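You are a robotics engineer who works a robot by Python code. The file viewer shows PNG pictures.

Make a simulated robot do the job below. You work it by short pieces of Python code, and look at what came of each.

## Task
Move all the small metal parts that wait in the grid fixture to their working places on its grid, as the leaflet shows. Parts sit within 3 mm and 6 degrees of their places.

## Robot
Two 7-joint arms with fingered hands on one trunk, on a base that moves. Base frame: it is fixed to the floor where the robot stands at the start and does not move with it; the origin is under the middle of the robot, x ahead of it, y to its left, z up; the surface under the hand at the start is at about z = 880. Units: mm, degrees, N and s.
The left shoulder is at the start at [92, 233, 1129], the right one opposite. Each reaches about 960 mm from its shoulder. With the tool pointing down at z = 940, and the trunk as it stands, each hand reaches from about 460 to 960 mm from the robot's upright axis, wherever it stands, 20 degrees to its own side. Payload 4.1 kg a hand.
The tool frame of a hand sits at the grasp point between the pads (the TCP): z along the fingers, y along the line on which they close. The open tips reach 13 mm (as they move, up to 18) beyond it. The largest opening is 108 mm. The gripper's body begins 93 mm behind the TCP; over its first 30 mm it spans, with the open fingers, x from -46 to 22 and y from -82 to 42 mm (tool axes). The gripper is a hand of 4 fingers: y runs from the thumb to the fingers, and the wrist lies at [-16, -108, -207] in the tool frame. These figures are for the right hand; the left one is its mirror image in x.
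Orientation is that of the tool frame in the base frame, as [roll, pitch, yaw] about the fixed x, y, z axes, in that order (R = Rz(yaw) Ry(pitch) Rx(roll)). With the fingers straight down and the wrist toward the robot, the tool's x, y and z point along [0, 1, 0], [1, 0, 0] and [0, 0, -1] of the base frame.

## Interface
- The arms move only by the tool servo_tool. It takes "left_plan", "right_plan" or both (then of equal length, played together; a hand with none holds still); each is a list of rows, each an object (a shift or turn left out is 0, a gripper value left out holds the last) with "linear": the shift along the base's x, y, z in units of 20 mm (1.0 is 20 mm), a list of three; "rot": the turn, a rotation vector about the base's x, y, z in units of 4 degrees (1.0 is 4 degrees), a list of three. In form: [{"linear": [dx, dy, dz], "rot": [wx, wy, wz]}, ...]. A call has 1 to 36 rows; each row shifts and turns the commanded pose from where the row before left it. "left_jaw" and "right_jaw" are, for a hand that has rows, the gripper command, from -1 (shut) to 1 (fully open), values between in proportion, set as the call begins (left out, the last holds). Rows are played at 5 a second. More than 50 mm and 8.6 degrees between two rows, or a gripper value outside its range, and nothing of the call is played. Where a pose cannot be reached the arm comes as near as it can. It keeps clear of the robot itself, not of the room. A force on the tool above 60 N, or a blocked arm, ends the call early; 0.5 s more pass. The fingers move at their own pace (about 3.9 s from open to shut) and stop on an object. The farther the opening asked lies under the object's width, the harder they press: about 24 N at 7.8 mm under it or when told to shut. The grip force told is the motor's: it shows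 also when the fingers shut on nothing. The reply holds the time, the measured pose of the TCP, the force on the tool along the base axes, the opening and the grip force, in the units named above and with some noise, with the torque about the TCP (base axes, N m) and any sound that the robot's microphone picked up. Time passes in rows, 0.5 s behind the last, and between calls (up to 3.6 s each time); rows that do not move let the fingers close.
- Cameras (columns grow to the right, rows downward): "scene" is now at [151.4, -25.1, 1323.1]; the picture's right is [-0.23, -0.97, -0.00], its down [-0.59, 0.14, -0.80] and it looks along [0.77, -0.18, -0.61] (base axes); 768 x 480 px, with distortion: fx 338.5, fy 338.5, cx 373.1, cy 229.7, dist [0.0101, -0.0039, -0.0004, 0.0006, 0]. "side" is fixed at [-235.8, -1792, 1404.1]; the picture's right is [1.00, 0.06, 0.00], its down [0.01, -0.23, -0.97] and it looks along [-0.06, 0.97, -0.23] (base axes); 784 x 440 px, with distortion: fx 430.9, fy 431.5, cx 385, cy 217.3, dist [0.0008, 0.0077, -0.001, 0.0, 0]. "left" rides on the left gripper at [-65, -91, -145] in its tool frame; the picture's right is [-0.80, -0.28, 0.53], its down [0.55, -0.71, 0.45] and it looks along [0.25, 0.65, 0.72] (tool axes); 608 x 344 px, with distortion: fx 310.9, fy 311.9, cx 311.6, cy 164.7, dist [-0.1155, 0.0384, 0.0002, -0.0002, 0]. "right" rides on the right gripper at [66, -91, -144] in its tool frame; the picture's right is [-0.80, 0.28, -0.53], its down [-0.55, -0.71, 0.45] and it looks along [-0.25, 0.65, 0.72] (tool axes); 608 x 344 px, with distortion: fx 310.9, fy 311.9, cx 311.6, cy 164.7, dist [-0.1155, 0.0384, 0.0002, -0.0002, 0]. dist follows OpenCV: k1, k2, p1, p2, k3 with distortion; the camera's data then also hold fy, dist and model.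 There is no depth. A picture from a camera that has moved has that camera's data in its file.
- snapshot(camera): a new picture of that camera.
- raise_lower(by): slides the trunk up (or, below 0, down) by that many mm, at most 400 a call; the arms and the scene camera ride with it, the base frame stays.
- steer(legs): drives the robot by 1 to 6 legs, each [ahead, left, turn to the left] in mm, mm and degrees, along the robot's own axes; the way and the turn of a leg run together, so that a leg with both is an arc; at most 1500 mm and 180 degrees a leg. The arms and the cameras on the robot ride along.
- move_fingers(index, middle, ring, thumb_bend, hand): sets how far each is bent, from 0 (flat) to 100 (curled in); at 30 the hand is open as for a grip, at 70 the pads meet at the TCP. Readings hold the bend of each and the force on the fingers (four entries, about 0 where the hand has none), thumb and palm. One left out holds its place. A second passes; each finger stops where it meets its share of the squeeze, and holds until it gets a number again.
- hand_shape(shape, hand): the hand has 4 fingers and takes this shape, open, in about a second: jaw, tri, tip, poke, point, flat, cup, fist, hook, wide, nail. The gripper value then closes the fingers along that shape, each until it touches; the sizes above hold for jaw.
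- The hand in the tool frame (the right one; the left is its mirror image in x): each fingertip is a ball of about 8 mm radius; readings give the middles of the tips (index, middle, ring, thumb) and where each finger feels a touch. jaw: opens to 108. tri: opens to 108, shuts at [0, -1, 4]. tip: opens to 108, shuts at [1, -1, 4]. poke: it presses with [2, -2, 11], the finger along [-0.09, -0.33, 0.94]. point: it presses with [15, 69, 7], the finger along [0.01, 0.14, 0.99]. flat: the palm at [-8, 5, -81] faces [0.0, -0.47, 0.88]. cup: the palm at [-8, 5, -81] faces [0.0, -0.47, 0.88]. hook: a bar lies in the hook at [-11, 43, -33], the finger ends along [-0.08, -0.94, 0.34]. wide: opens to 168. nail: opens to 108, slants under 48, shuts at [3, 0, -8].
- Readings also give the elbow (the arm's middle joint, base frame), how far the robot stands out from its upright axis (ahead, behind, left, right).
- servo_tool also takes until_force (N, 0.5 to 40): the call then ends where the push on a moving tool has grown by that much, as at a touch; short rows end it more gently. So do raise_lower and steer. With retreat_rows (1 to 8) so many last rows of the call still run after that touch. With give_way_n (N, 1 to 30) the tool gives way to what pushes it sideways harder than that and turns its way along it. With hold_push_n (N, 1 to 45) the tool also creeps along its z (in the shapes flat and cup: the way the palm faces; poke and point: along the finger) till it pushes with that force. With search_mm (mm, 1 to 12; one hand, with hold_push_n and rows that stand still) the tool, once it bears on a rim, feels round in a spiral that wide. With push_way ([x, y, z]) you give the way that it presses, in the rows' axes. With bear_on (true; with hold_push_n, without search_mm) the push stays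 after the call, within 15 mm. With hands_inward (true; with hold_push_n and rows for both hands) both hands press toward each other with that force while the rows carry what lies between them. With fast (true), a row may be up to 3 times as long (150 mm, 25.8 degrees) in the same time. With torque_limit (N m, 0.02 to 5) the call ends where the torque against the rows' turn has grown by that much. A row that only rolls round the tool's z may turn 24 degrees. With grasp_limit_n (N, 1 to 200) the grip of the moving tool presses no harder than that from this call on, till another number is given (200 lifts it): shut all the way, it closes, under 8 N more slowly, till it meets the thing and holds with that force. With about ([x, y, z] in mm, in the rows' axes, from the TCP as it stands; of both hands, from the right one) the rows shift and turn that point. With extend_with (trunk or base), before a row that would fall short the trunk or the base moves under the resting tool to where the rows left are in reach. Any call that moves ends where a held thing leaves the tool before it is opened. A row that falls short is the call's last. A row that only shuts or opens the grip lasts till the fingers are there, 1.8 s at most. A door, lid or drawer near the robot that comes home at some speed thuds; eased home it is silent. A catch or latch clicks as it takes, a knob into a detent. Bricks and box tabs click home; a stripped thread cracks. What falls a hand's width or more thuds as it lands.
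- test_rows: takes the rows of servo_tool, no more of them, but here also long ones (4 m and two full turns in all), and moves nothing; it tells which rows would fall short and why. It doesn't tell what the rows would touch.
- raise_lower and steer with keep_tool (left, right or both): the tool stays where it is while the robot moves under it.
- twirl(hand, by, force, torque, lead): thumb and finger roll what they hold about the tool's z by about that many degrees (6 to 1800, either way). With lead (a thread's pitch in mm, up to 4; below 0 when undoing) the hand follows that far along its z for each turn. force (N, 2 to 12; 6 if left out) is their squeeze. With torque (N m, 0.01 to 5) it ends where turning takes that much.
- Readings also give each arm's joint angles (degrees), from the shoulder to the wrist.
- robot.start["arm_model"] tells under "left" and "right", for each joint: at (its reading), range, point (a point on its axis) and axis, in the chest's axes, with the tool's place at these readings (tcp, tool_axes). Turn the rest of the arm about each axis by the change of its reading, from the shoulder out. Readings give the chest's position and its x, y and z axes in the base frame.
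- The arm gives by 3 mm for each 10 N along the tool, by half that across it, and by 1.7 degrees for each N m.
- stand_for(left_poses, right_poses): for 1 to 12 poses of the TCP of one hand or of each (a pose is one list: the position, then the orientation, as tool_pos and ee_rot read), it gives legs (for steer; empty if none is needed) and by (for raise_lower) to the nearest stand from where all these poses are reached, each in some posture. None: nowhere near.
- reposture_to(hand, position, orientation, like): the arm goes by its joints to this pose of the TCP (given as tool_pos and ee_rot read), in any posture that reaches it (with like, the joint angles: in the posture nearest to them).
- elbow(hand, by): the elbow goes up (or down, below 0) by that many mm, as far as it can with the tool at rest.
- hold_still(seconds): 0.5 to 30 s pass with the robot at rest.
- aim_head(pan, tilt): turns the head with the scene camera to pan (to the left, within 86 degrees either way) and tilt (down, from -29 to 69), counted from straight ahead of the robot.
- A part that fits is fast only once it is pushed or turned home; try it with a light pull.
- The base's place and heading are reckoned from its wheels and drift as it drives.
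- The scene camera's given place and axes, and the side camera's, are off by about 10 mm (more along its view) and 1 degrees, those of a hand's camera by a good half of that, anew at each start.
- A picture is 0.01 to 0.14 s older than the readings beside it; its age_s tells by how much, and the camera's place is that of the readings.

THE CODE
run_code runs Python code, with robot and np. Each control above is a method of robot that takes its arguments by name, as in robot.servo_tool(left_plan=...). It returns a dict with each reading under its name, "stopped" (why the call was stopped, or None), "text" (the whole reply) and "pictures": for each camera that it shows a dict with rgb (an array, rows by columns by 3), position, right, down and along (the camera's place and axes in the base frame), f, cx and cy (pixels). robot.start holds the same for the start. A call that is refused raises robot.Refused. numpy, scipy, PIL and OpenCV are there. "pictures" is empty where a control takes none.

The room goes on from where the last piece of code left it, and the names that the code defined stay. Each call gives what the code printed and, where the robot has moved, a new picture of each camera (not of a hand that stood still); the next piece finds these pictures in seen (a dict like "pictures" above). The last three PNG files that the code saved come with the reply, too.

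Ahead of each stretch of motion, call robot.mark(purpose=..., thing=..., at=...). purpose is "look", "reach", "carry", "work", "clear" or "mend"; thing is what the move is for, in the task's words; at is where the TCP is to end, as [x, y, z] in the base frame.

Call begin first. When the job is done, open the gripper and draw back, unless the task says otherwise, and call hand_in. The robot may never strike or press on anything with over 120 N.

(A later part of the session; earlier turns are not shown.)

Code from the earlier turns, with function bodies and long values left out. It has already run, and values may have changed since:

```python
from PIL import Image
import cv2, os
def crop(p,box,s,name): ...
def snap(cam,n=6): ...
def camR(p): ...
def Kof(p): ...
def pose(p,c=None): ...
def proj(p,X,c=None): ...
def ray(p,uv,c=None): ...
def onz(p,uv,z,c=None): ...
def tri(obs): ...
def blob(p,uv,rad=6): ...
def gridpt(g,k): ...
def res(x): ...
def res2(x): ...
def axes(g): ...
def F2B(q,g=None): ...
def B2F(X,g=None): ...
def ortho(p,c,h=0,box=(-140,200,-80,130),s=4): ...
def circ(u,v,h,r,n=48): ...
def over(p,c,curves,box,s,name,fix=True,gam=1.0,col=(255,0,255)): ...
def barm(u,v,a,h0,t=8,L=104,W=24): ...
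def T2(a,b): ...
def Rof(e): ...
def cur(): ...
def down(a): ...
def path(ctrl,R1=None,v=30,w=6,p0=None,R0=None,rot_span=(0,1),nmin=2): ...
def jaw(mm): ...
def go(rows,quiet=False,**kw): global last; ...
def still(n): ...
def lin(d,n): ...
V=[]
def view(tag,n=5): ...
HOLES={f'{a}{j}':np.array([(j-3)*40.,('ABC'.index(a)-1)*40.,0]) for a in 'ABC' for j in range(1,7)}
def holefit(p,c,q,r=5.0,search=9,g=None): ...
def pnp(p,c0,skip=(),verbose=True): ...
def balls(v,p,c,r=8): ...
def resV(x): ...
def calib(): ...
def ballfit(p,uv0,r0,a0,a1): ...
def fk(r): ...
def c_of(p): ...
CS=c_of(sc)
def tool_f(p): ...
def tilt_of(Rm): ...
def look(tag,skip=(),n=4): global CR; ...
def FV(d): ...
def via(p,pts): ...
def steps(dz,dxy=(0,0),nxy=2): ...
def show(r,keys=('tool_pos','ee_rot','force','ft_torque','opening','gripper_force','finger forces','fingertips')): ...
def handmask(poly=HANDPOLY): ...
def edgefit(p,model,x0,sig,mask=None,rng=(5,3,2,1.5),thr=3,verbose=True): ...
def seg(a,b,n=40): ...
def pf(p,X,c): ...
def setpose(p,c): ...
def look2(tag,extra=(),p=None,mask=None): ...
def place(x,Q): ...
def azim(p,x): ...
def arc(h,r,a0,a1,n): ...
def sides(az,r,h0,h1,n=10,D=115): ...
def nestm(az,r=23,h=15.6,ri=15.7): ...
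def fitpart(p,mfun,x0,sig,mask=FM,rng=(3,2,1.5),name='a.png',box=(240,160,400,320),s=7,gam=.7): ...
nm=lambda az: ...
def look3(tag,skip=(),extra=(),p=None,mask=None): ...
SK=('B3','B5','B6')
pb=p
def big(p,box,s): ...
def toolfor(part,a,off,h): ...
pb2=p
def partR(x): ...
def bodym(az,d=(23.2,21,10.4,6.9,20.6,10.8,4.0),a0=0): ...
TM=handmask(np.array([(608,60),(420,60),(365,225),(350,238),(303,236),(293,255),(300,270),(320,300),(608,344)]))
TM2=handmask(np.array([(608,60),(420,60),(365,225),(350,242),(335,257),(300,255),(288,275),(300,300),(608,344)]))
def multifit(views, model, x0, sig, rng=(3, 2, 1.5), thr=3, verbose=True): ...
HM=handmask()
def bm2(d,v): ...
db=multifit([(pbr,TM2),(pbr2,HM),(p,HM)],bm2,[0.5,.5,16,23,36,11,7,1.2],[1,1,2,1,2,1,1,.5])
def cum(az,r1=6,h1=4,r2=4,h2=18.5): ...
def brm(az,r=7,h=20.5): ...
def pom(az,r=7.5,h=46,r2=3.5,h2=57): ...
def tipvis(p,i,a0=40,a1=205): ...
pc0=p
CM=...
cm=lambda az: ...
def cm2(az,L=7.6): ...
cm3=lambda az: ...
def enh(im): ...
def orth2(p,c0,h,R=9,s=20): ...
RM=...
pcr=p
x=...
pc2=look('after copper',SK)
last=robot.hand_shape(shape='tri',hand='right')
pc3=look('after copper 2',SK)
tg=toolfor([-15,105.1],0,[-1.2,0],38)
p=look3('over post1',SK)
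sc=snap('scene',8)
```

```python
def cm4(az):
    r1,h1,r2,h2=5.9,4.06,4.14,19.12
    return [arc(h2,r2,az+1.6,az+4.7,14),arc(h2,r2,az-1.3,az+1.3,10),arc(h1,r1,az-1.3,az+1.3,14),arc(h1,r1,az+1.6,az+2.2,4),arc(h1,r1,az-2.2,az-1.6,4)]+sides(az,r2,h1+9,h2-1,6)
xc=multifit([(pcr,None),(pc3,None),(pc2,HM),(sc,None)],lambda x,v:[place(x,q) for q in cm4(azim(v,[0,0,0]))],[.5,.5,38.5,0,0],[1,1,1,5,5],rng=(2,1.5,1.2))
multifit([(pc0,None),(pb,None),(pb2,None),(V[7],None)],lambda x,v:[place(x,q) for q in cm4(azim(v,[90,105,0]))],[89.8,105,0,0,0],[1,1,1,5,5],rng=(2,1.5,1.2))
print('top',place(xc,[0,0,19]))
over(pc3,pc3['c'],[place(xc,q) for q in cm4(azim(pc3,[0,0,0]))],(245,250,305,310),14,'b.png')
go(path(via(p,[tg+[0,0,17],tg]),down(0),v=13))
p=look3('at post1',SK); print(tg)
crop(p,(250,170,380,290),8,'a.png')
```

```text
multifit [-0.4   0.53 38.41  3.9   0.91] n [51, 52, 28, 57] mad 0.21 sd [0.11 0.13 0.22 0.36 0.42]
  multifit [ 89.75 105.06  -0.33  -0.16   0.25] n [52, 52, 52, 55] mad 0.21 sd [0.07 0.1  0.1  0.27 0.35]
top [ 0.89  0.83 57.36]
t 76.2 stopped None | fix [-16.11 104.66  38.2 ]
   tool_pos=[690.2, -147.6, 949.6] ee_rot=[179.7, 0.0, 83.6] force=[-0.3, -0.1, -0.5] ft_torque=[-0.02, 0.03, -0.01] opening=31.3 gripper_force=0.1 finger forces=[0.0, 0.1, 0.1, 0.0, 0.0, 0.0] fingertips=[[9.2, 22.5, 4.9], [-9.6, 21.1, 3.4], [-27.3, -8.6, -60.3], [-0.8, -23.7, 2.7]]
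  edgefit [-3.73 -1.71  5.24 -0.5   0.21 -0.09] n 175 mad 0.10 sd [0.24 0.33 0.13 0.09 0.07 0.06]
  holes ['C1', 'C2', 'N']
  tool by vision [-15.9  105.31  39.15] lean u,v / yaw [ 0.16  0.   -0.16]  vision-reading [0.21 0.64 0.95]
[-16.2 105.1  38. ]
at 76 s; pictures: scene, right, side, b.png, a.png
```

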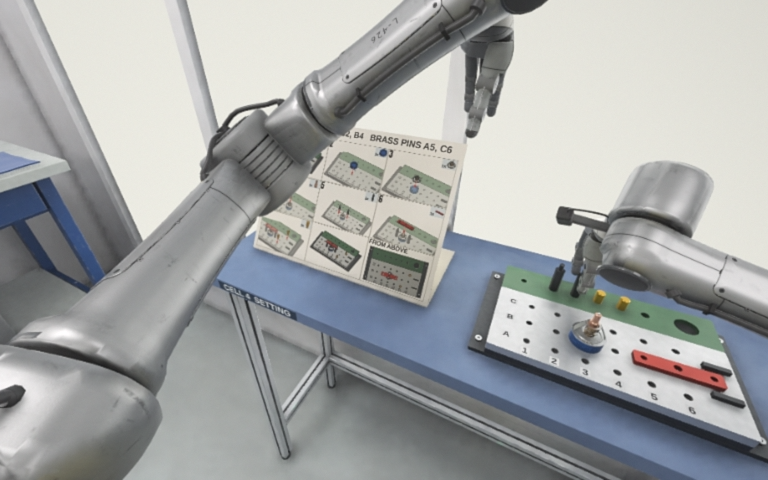

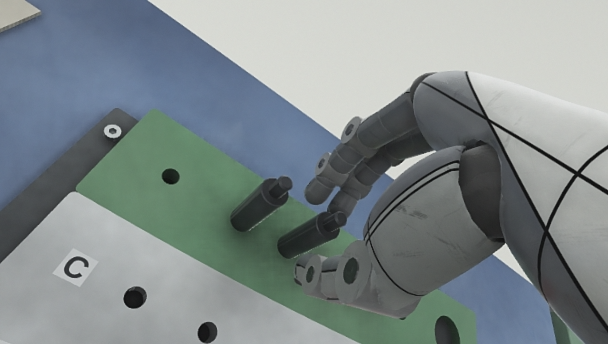

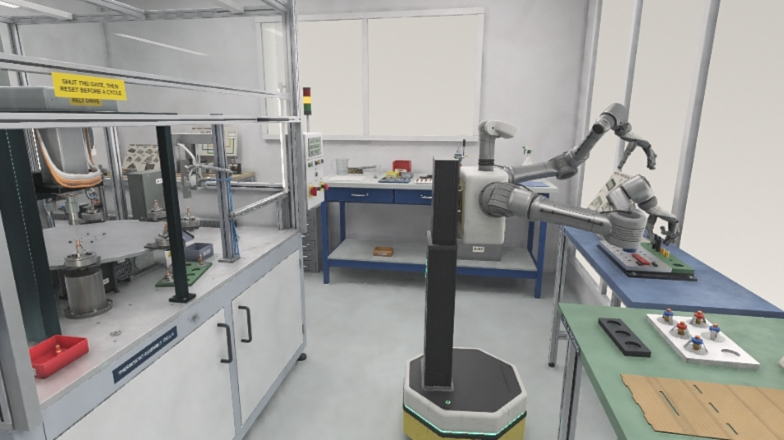

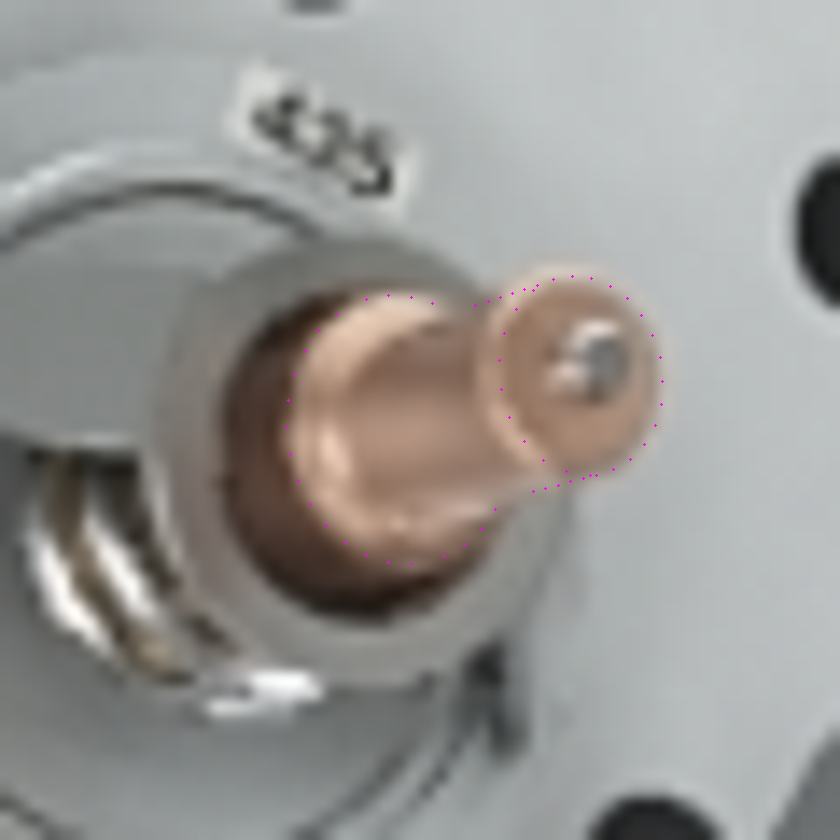

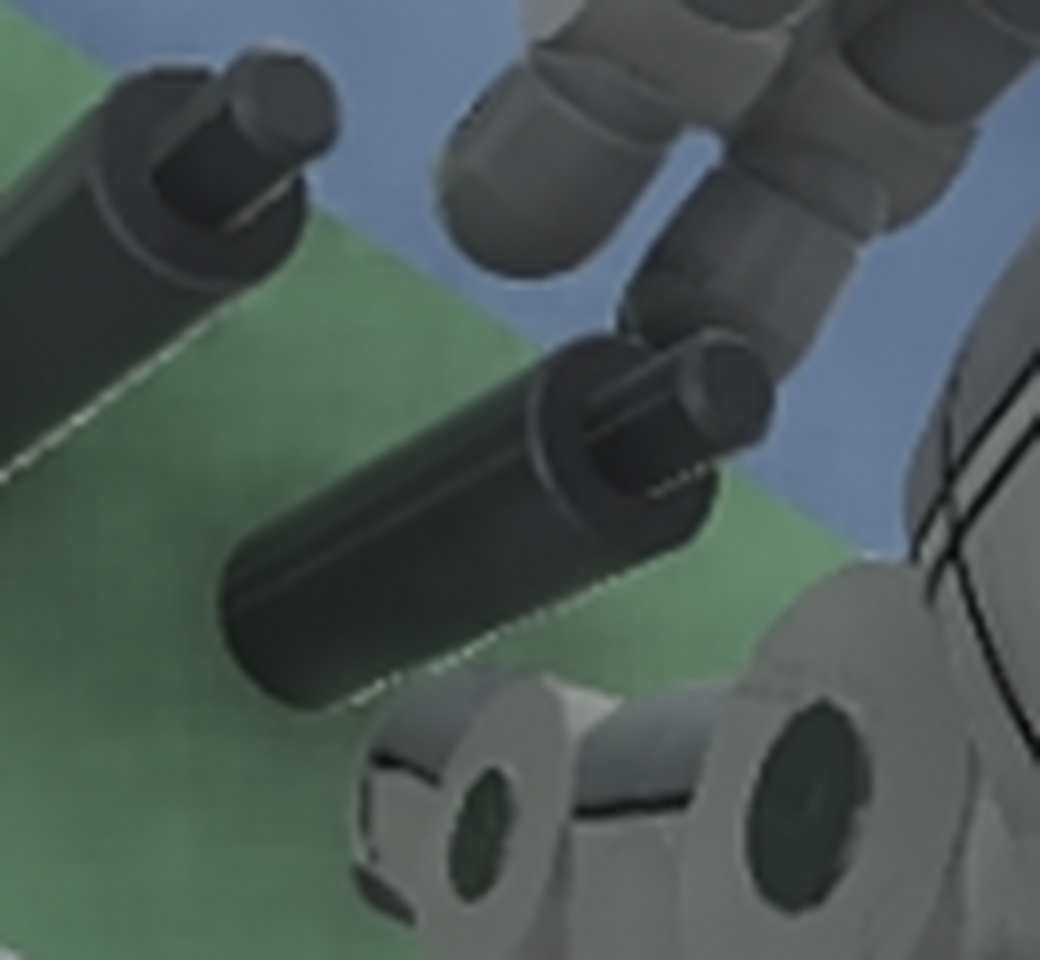

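```python
def rect(v,c0,hs=(28,64),R=13,s=22,gam=.8):
    # resample on the vertical plane through c0 that faces the camera
    az=azim(v,np.r_[c0,0]); n=np.array([-np.sin(az),np.cos(az)])
    d=np.arange(-R,R,1/s); h=np.arange(hs[1],hs[0],-1/s); D,H=np.meshgrid(d,h)
    uv=pf(v,np.stack([c0[0]+D*n[0],c0[1]+D*n[1],H],-1).reshape(-1,3),v['c']).reshape(*D.shape,2).astype(np.float32)
    im=cv2.remap((255*(v['rgb']/255.)**gam).astype(np.uint8),uv[...,0],uv[...,1],cv2.INTER_CUBIC)
    for r in (-7,-5.9,-4.15,0,4.15,5.9,7): im[::8,int((R+r)*s)]=(0,0,255) if abs(r)==7 else (255,0,255)
    print(v.get('tag'),'right is',n)
    return im
ims=[rect(v,[.58,.6],hs=(15,72),R=11,s=17) for v in (pcr,pc3,sc)]+[rect(pc0,[89.75,105],hs=(15-38.5,72-38.5),R=11,s=17)]
Image.fromarray(np.hstack([i[:960] for i in ims])).save('a.png')
ims=[]
for v in (pcr,pc3):
    ims.append(np.hstack([ortho(v,v['c'],h,(-12,12,-12,12),18) for h in (37,42.5,57.5)]))
Image.fromarray(np.vstack(ims)).save('b.png')
```

```text
copper released right is [ 0.8  -0.61]
after copper 2 right is [ 0.68 -0.73]
None right is [ 0.96 -0.28]
at copper right is [ 0.79 -0.61]
at 76 s; pictures: a.png, b.png
```

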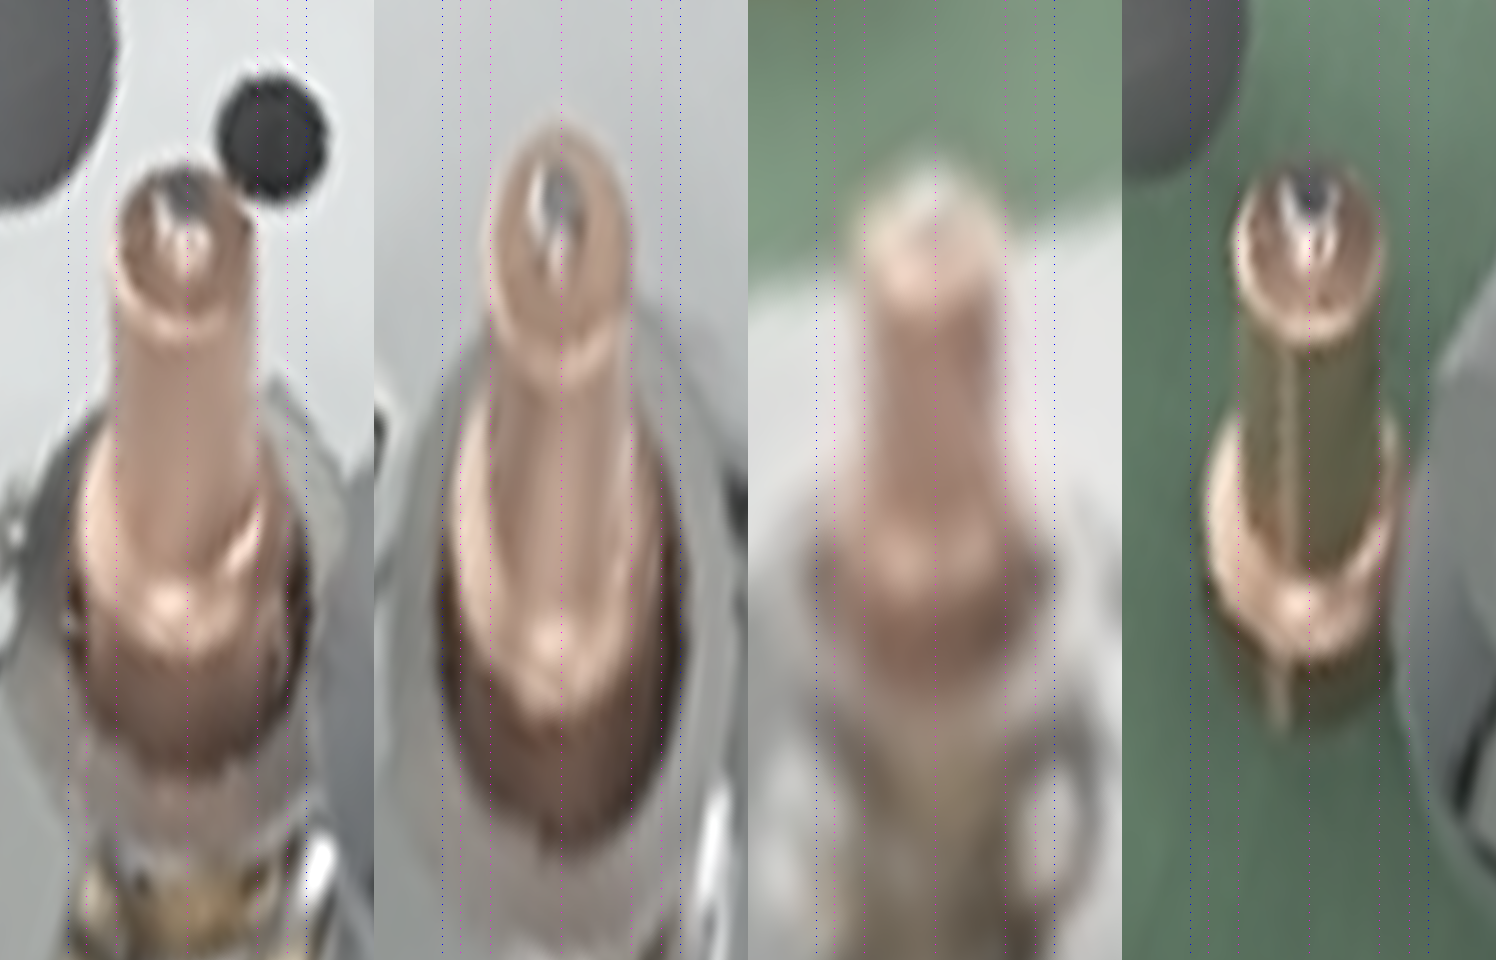

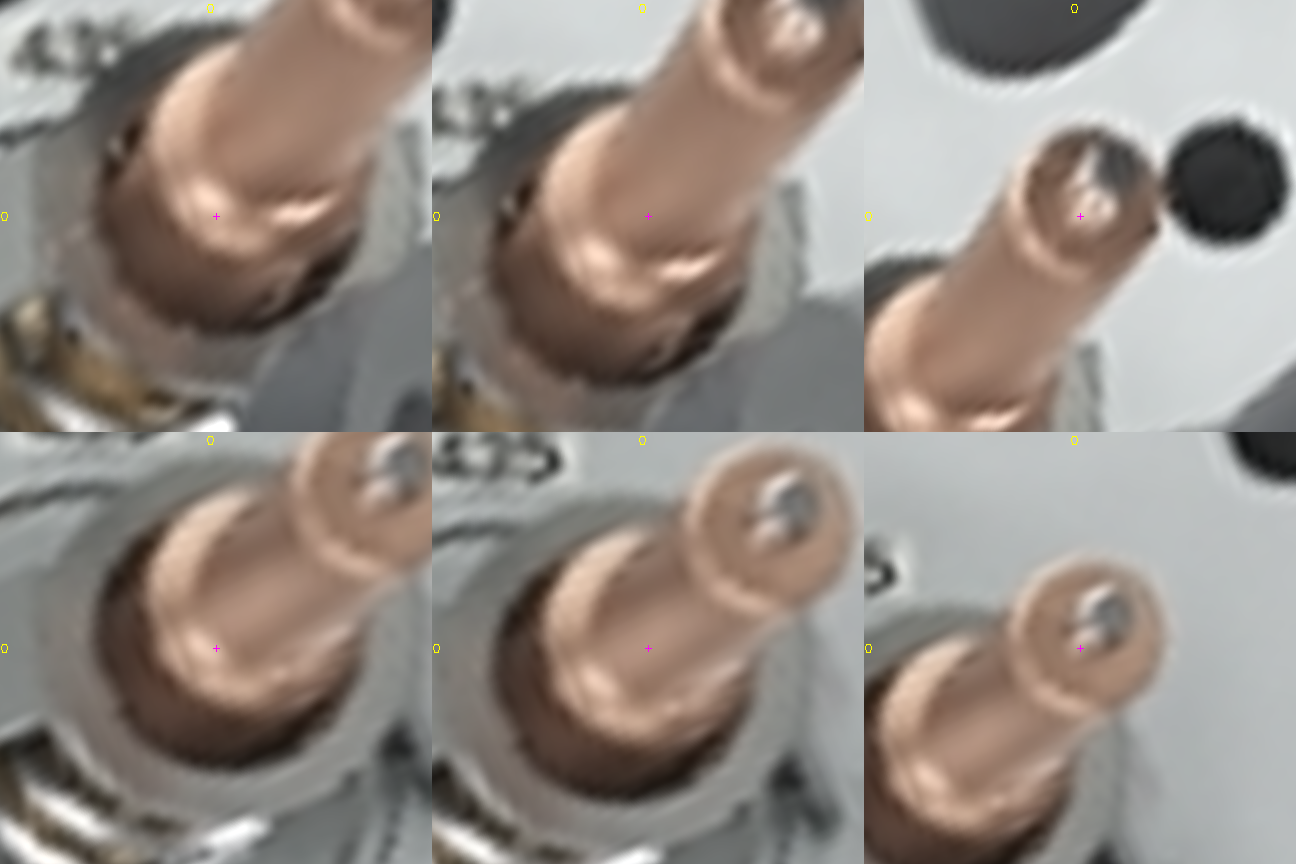

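```python
def pom2(az,peg=False):
    r,h,r2,h2=7.7,45.3,3.6,57.2
    Q=[arc(0.2,r-.1,az-1.4,az+1.4,24),arc(h,r,az-1.2,az+1.2,14),arc(h2,r2,az+1.6,az+4.7,12)]+sides(az,r,1,h-1,30)
    return Q
pp0=p
x=fitpart(p,pom2,[-15,105.1,0,0,0],[1,1,.2,3,3],TM2,name='b.png',box=(250,180,370,280),s=9)
go(still(3),right_jaw=-1,grasp_limit_n=8)
p=look3('post1 grip',SK)
x=fitpart(p,pom2,[-15,105.1,0,0,0],[1,1,.5,3,3],TM,name='a.png',box=(250,180,370,280),s=9)
```

```text
edgefit [-15.4  104.7   -0.17   0.66   0.96] n 107 mad 0.14 sd [0.12 0.15 0.29 0.2  0.27]
  in tool [-0.39 -0.61 39.32]
t 78.5 stopped None | fix [-16.   104.57  38.3 ]
   tool_pos=[690.1, -147.7, 949.7] ee_rot=[179.7, 0.1, 83.6] force=[0.2, 0.0, 0.6] ft_torque=[-0.01, -0.02, 0.01] opening=8.8 gripper_force=8.4 finger forces=[4.0, 3.2, 0.1, 0.0, 6.7, 0.0] fingertips=[[9.8, 10.8, 3.8], [-9.4, 10.1, 3.3], [-27.2, -6.9, -67.1], [-0.7, -13.1, 3.1]]
   + right_mean force [0.08, -0.12, 0.1]
   + right_touch [[7.4, 6.1, 4.5], [-3.3, 5.7, 3.9], None, [0.9, -8.3, 2.5]]
  edgefit [-4.58 -1.02  6.32 -0.52  0.18 -0.11] n 176 mad 0.10 sd [0.25 0.31 0.13 0.09 0.08 0.05]
  holes ['C1', 'C2', 'N']
  tool by vision [-15.82 105.11  37.65] lean u,v / yaw [ 0.16 -0.04 -0.15]  vision-reading [ 0.18  0.53 -0.65]
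  edgefit [-15.5  104.89  -0.07  -0.07   0.78] n 77 mad 0.19 sd [0.16 0.22 0.45 0.21 0.2 ]
  in tool [-0.22 -0.19 37.72]
at 79 s; pictures: scene, right, side, b.png, a.png
```

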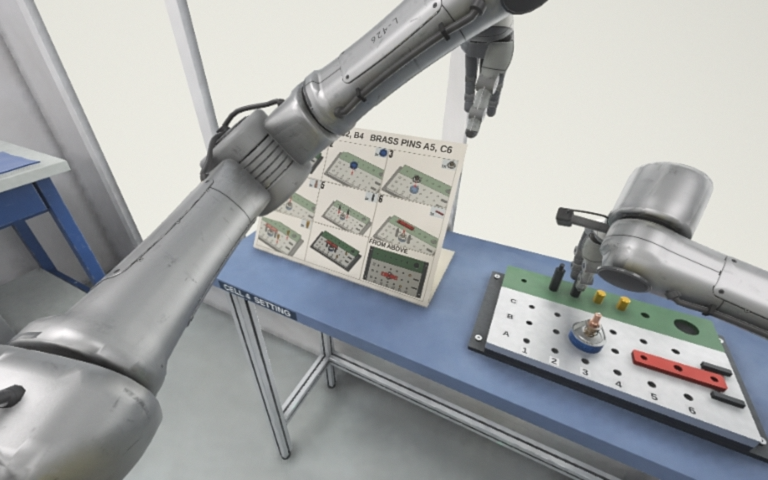

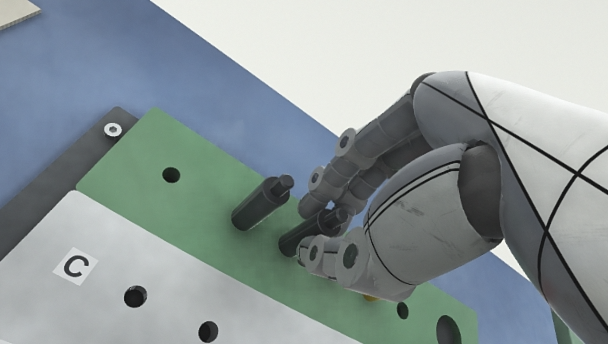

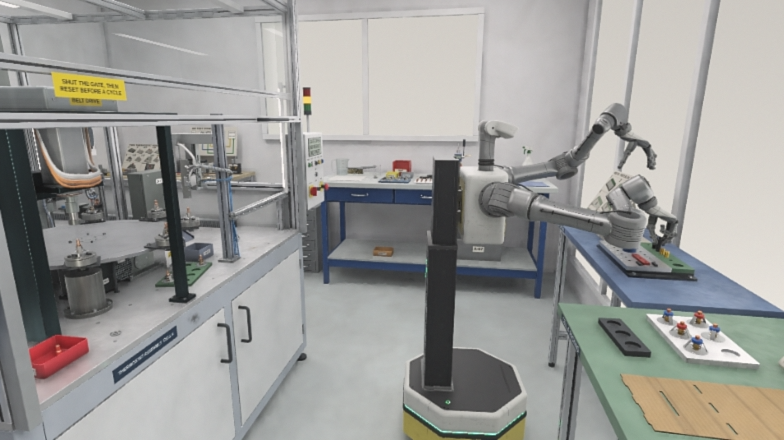

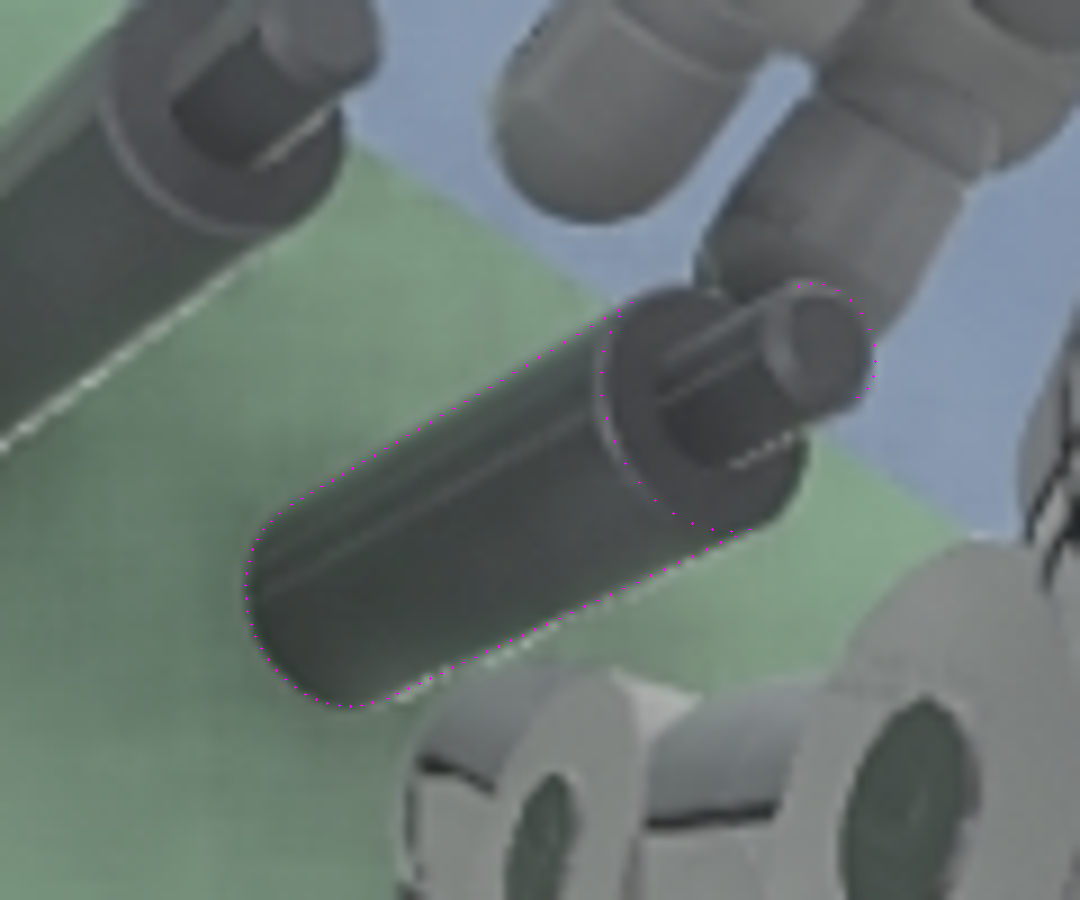

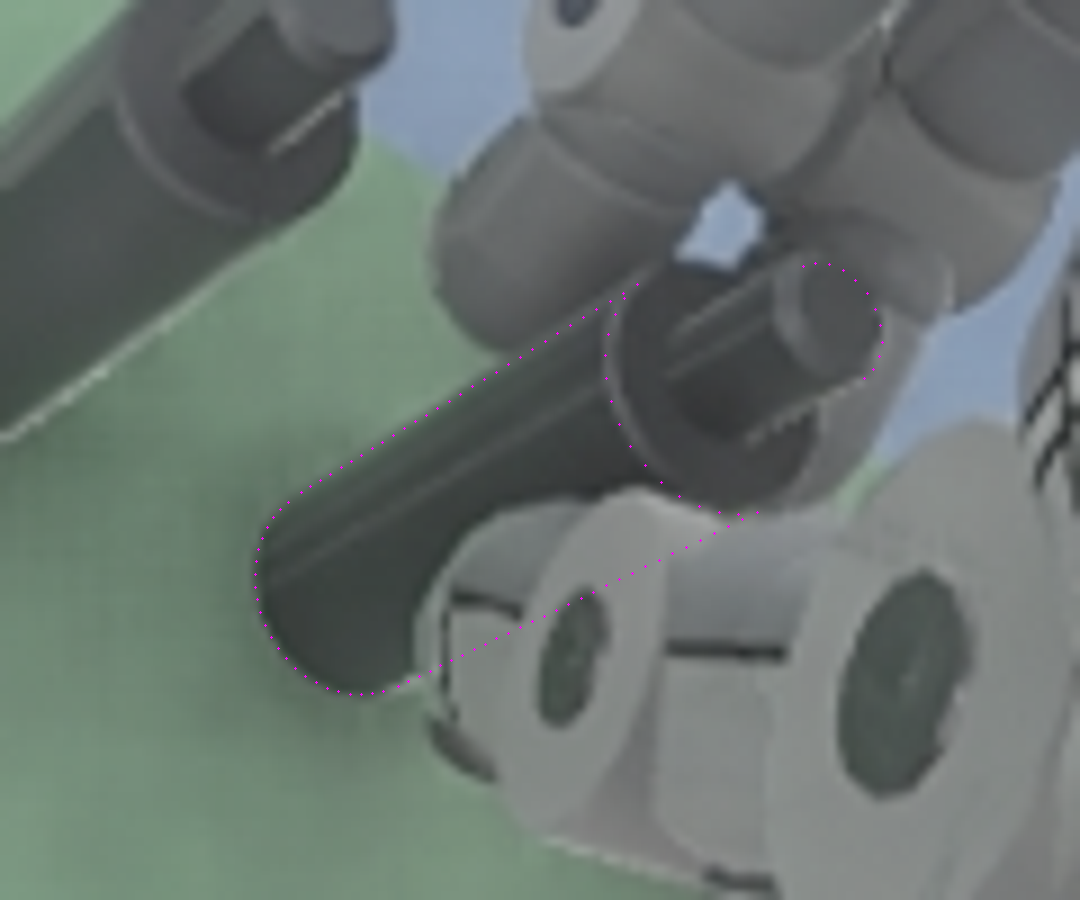

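```python
def pom3(az,r=7.7,h=46,r2=3.6,h2=58,hb=0):
    return [arc(hb,r,az-1.4,az+1.4,24),arc(h,r,az-1.2,az+1.2,14),arc(h2,r2,az+1.6,az+4.7,12)]+sides(az,r,1,h-1,30)
dp=multifit([(pp0,TM2)],lambda d,v:[q+[-15.05,105.05,0] for q in pom3(azim(v,[-15,105,0]),*d)],[7.7,46,3.6,58,0],[.3,1,.3,1,1],rng=(2,1.5,1.2))
pm=lambda az:pom3(az,*dp)
xg=fitpart(p,pm,[-15,105.1,0,0,0],[1,1,.3,3,3],TM,name=None)
robot.mark(purpose='carry',thing='the first post to B4',at=F2B([39.5,0,38]).tolist())
pg=p; op=last['right_opening']; zg=p['t'][2]-xg[2]
go(steps([1.5,3.5,5,6,6]))
assert last['stopped'] is None and abs(last['right_opening']-op)<2.5
p=look3('post1 lifted',SK)
x=fitpart(p,pm,np.r_[p['t']+[.5,0,-zg],0,0],[1.5,1.5,.3,3,3],TM,name='b.png',box=(250,180,370,280),s=9)
off=place(x,[0,0,-11])-p['t']; print(off); assert np.hypot(*off[:2])<4
tg=np.array([40,0,7])-off
go(path(via(p,[[-12,75,72],[40,55,72],tg+[0,0,12],tg]),down(0),v=26))
p=look('post1 over B4',SK+('B4',))
x=fitpart(p,pm,np.r_[p['t']+[.5,0,-zg],0,0],[1.5,1.5,.3,3,3],TM,name='a.png',box=(240,190,360,290),s=9)
print('foot',place(x,[0,0,-11]))
sc=snap('scene',8); pnp(sc,CS,skip=SK+('B4',))
over(sc,sc['c'],[place(x,circ(0,0,0,7.7,20)),place(x,circ(0,0,-11,4.6,20)),circ(40,0,0,5,20)],(590,305,650,365),16,'c.png',gam=.8);
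```

```text
multifit [ 7.69 46.26  3.59 57.18 -0.53] n [105] mad 0.10 sd [0.03 0.14 0.2  0.29 0.16]
  edgefit [-15.2  105.37   0.04  -0.88  -0.57] n 77 mad 0.19 sd [0.12 0.16 0.29 0.16 0.16]
  in tool [-0.52  0.29 37.61]
t 79.9 stopped None | fix [-15.55 105.03  60.6 ]
   tool_pos=[690.5, -148.2, 972.0] ee_rot=[179.6, 0.0, 83.6] force=[0.0, -0.2, -0.6] ft_torque=[0.01, 0.02, -0.01] opening=8.8 gripper_force=8.1 finger forces=[4.1, 3.2, 0.1, 0.0, 6.4, 0.1] fingertips=[[9.8, 10.8, 3.8], [-9.4, 10.1, 3.3], [-27.1, -5.5, -71.2], [-0.7, -13.1, 3.1]]
   + right_touch [[6.9, 5.8, 3.6], [-3.8, 6.1, 4.1], None, [1.6, -6.8, 2.6]]
  edgefit [-4.59 -0.31  6.25 -0.51  0.19 -0.05] n 195 mad 0.10 sd [0.26 0.37 0.13 0.09 0.07 0.05]
  holes ['C1', 'C2', 'N']
  tool by vision [-15.91 104.84  59.68] lean u,v / yaw [ 0.12 -0.01 -0.13]  vision-reading [-0.36 -0.19 -0.92]
  edgefit [-15.8  104.95  22.09  -0.14  -0.32] n 72 mad 0.26 sd [0.12 0.16 0.29 0.17 0.18]
  in tool [-0.03  0.12 37.59]
[  0.13   0.18 -48.59]
t 81.9 stopped None | fix [41.62  0.59 56.3 ]
   tool_pos=[580.4, -193.5, 967.7] ee_rot=[-179.9, 0.3, 83.6] force=[-0.5, 0.1, -0.3] ft_torque=[0.01, -0.01, 0.03] opening=8.8 gripper_force=7.8 finger forces=[4.0, 3.2, 0.0, 0.0, 6.4, 0.0] fingertips=[[9.8, 10.8, 3.8], [-9.4, 10.1, 3.3], [-27.1, -5.5, -71.2], [-0.7, -13.1, 3.1]]
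   + right_touch [[7.6, 6.3, 3.4], [-3.7, 6.0, 3.9], None, [1.4, -7.2, 3.0]]
pnp 10 rms 0.06 r 5.02 c [-5.69 -0.49  4.51 -0.24  0.45  0.09]
  tool by vision [40.64 -0.37 56.29] lean u,v / yaw [ 0.29 -0.01 -0.08]  vision-reading [-0.98 -0.97 -0.01]
  edgefit [40.83 -0.33 18.75  0.    0.54] n 75 mad 0.20 sd [0.12 0.16 0.3  0.15 0.23]
  in tool [ 0.    0.06 37.55]
foot [40.83 -0.43  7.75]
pnp 12 rms 0.06 r 4.56 c [  4.49  -5.98 -13.67   0.13   1.09   0.67]
at 82 s; pictures: scene, right, side, b.png, a.png, c.png
```

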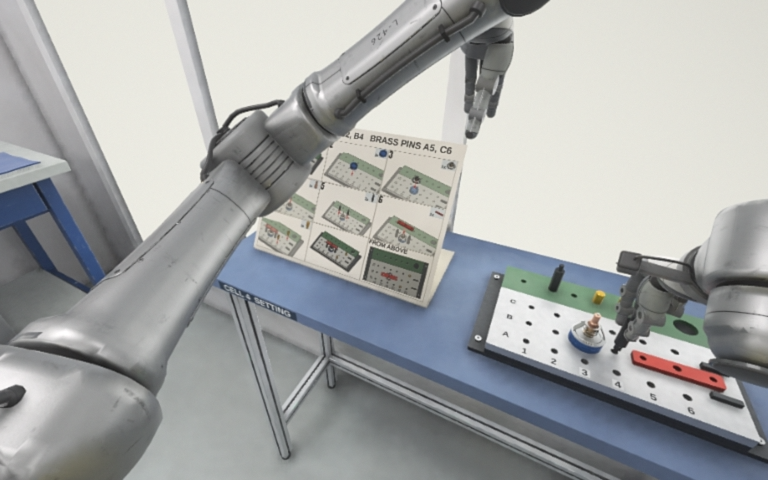

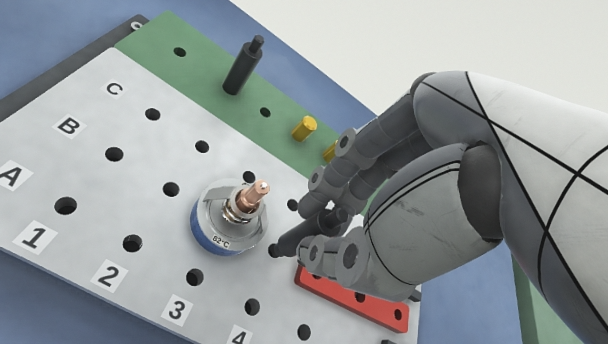

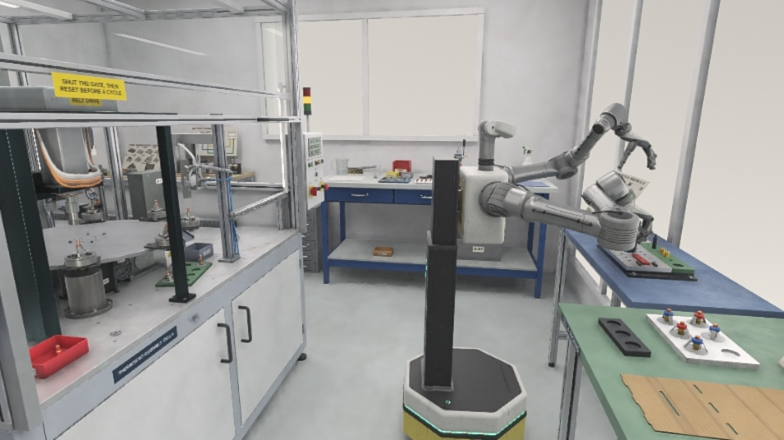

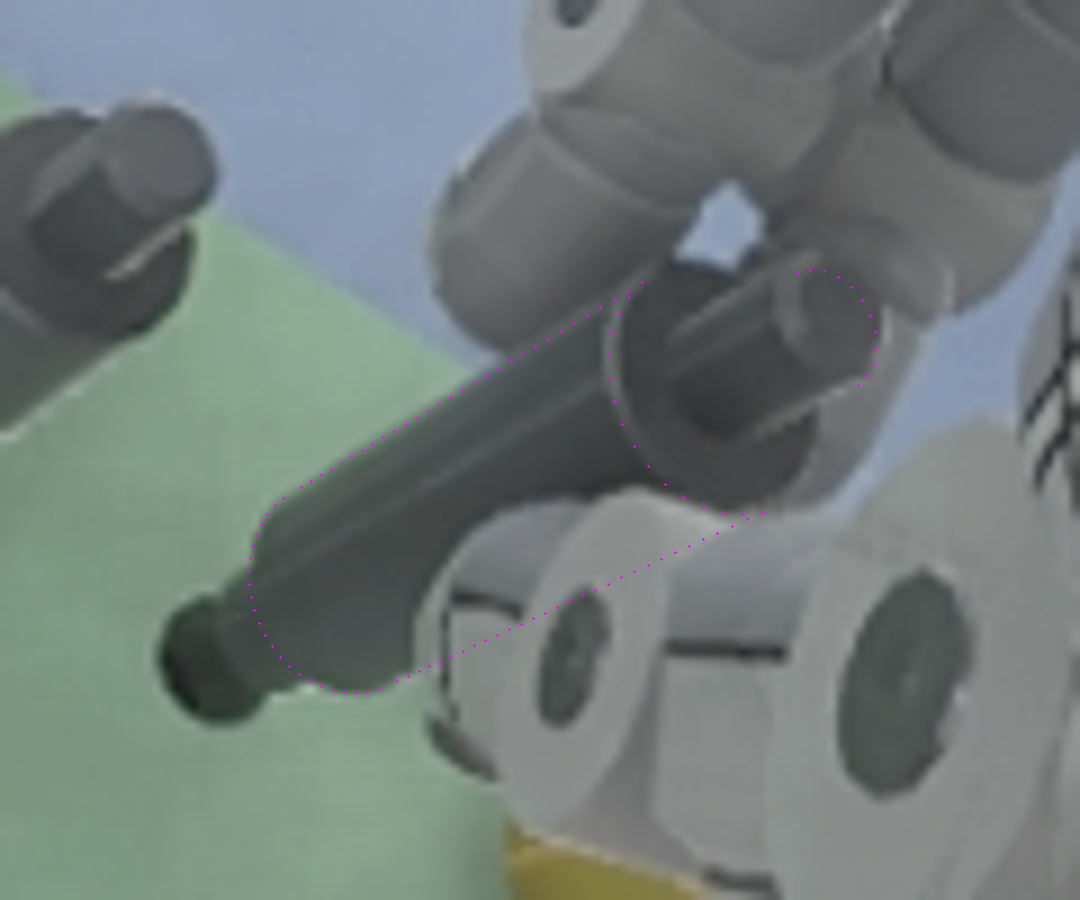

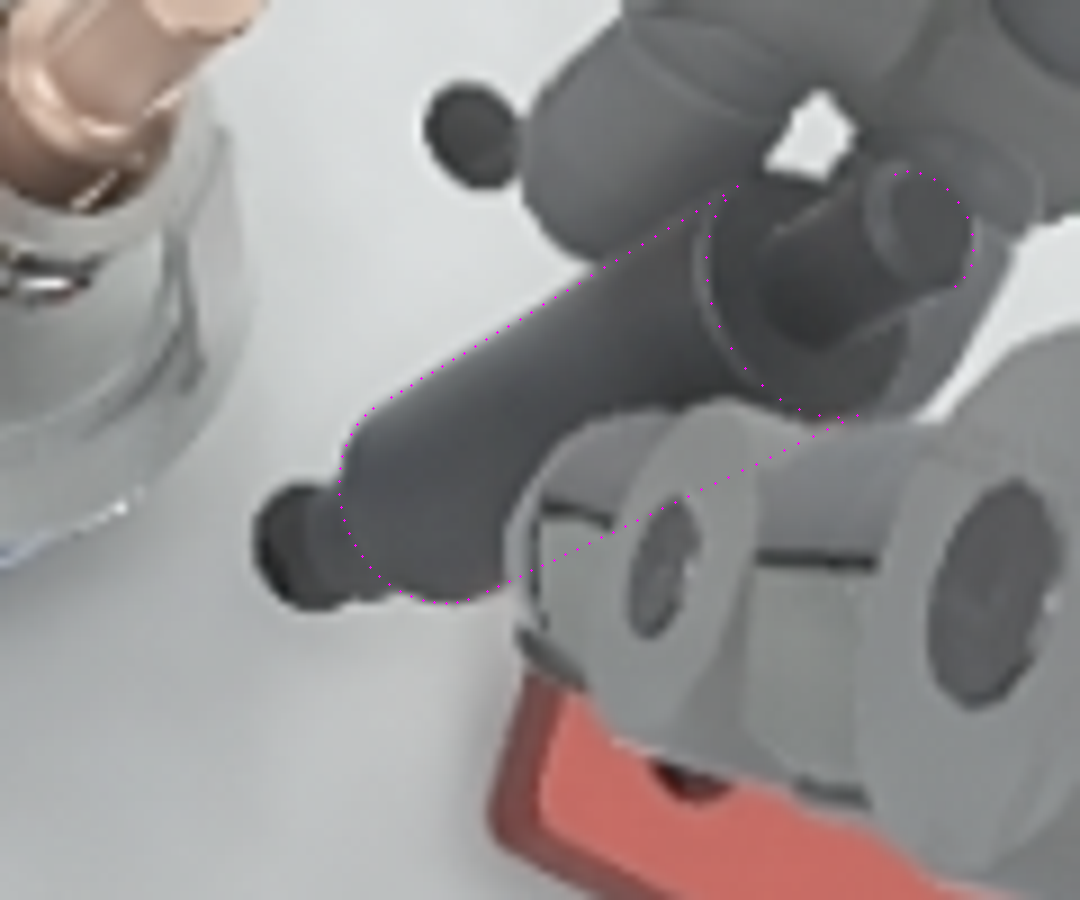

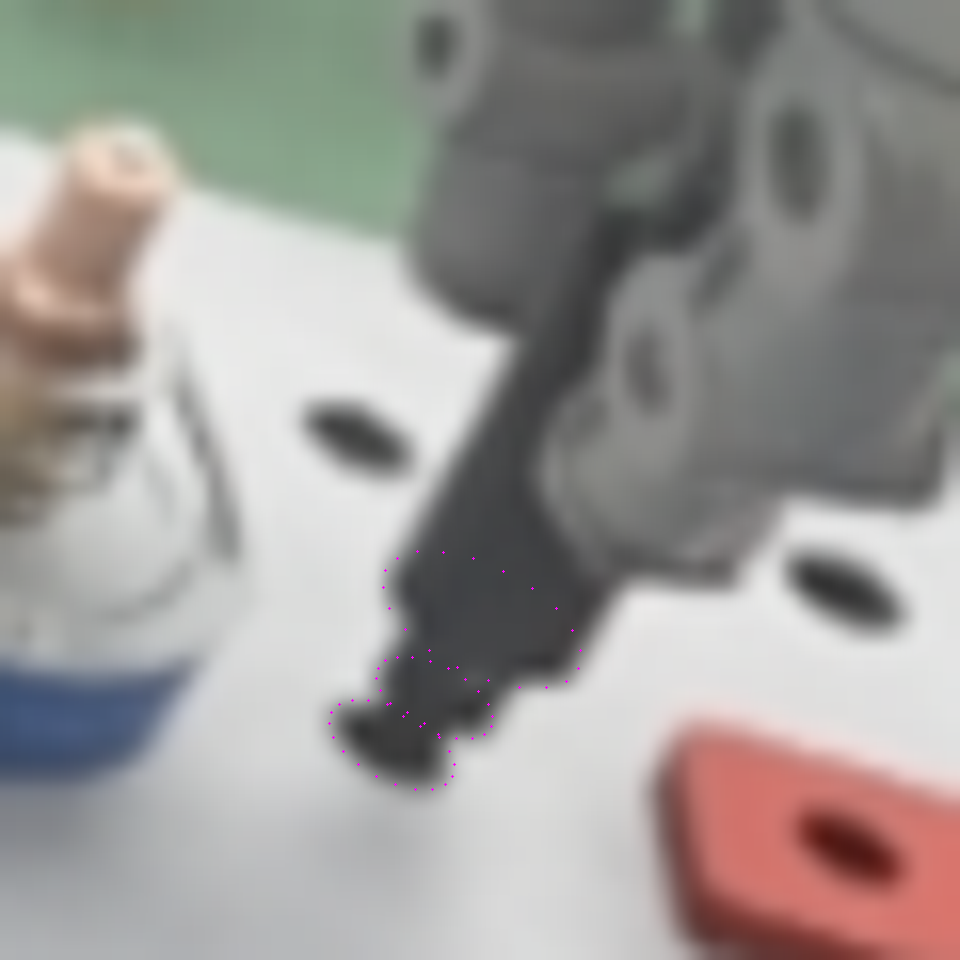

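```python
def insert(hole,mf,zg,x,L=11,skip=(),box=(240,190,360,290),thr=3.0):
    global p
    H=HOLES[hole]; sk=SK+(hole,)+tuple(skip)
    f=place(x,[0,0,-L]); d=f[2]-2.5; rel=x[:3]-p['t']
    go(steps([-d*.3,-d*.4,-d*.3],(H-f)[:2]),quiet=True)
    p=look('near '+hole,sk)
    x=fitpart(p,mf,np.r_[p['t']+[rel[0],rel[1],-zg],x[3:5]],[1.5,1.5,.3,3,3],TM,name='b.png',box=box,s=9,rng=(2,1.5,1.2))
    f=place(x,[0,0,-L]); print('foot',f)
    if np.hypot(*(H-f)[:2])>1.3: print('too far off'); return x
    e=(H-f)[:2]
    if np.hypot(*e)<.25: e=e*0
    go(steps([-.4,-.7,-1,-1]+[-1.4]*int(np.ceil((x[2]+1)/1.4)),e),until_force=thr)
    p=look('in '+hole,sk)
    x=fitpart(p,mf,np.r_[p['t']+[rel[0],rel[1],-zg+.3],x[3:5]],[1.5,1.5,.5,3,3],TM,name='a.png',box=box,s=9)
    return x
x=insert('B4',pm,zg,x)
```

```text
pnp 11 rms 0.07 r 5.01 c [-5.11 -0.13  6.4  -0.26  0.29 -0.05]
  tool by vision [40.05  0.18 50.74] lean u,v / yaw [ 0.38 -0.23 -0.11]  vision-reading [-1.15  1.24  0.64]
  edgefit [40.38  0.04 13.2  -0.38  1.52] n 73 mad 0.13 sd [0.12 0.16 0.29 0.14 0.19]
  in tool [-0.07  0.01 37.54]
foot [40.45 -0.25  2.2 ]
t 86.0 stopped stopped in row 14 (right hand): the force on the tool changed by as much as was asked; the commanded pose now lies on the row's line, as far along as the tool got | fix [38.32  0.43 37.7 ]
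   tool_pos=[580.6, -190.2, 949.1] ee_rot=[-179.8, 0.3, 83.6] force=[-0.9, 0.1, 0.1] ft_torque=[-0.01, 0.06, 0.01] opening=8.8 gripper_force=8.0 finger forces=[4.2, 3.4, 0.1, 0.0, 7.2, 0.0] fingertips=[[9.8, 10.8, 3.8], [-9.2, 9.2, 4.6], [-27.1, -5.5, -71.2], [0.4, -13.5, 3.2]]
   + right_touch [[6.5, 6.7, 3.8], [-4.4, 5.8, 4.1], None, [1.2, -6.8, 2.6]]
pnp 11 rms 0.10 r 5.01 c [-4.74 -0.72  5.68 -0.35  0.23  0.09]
  tool by vision [39.16  0.68 37.9 ] lean u,v / yaw [ 0.35 -0.28 -0.09]  vision-reading [0.84 0.25 0.2 ]
  edgefit [39.74  0.07  0.83 -0.85  1.66] n 74 mad 0.18 sd [0.18 0.24 0.5  0.18 0.25]
  in tool [-0.36 -0.43 37.08]
at 86 s; pictures: scene, right, side, b.png, a.png
```

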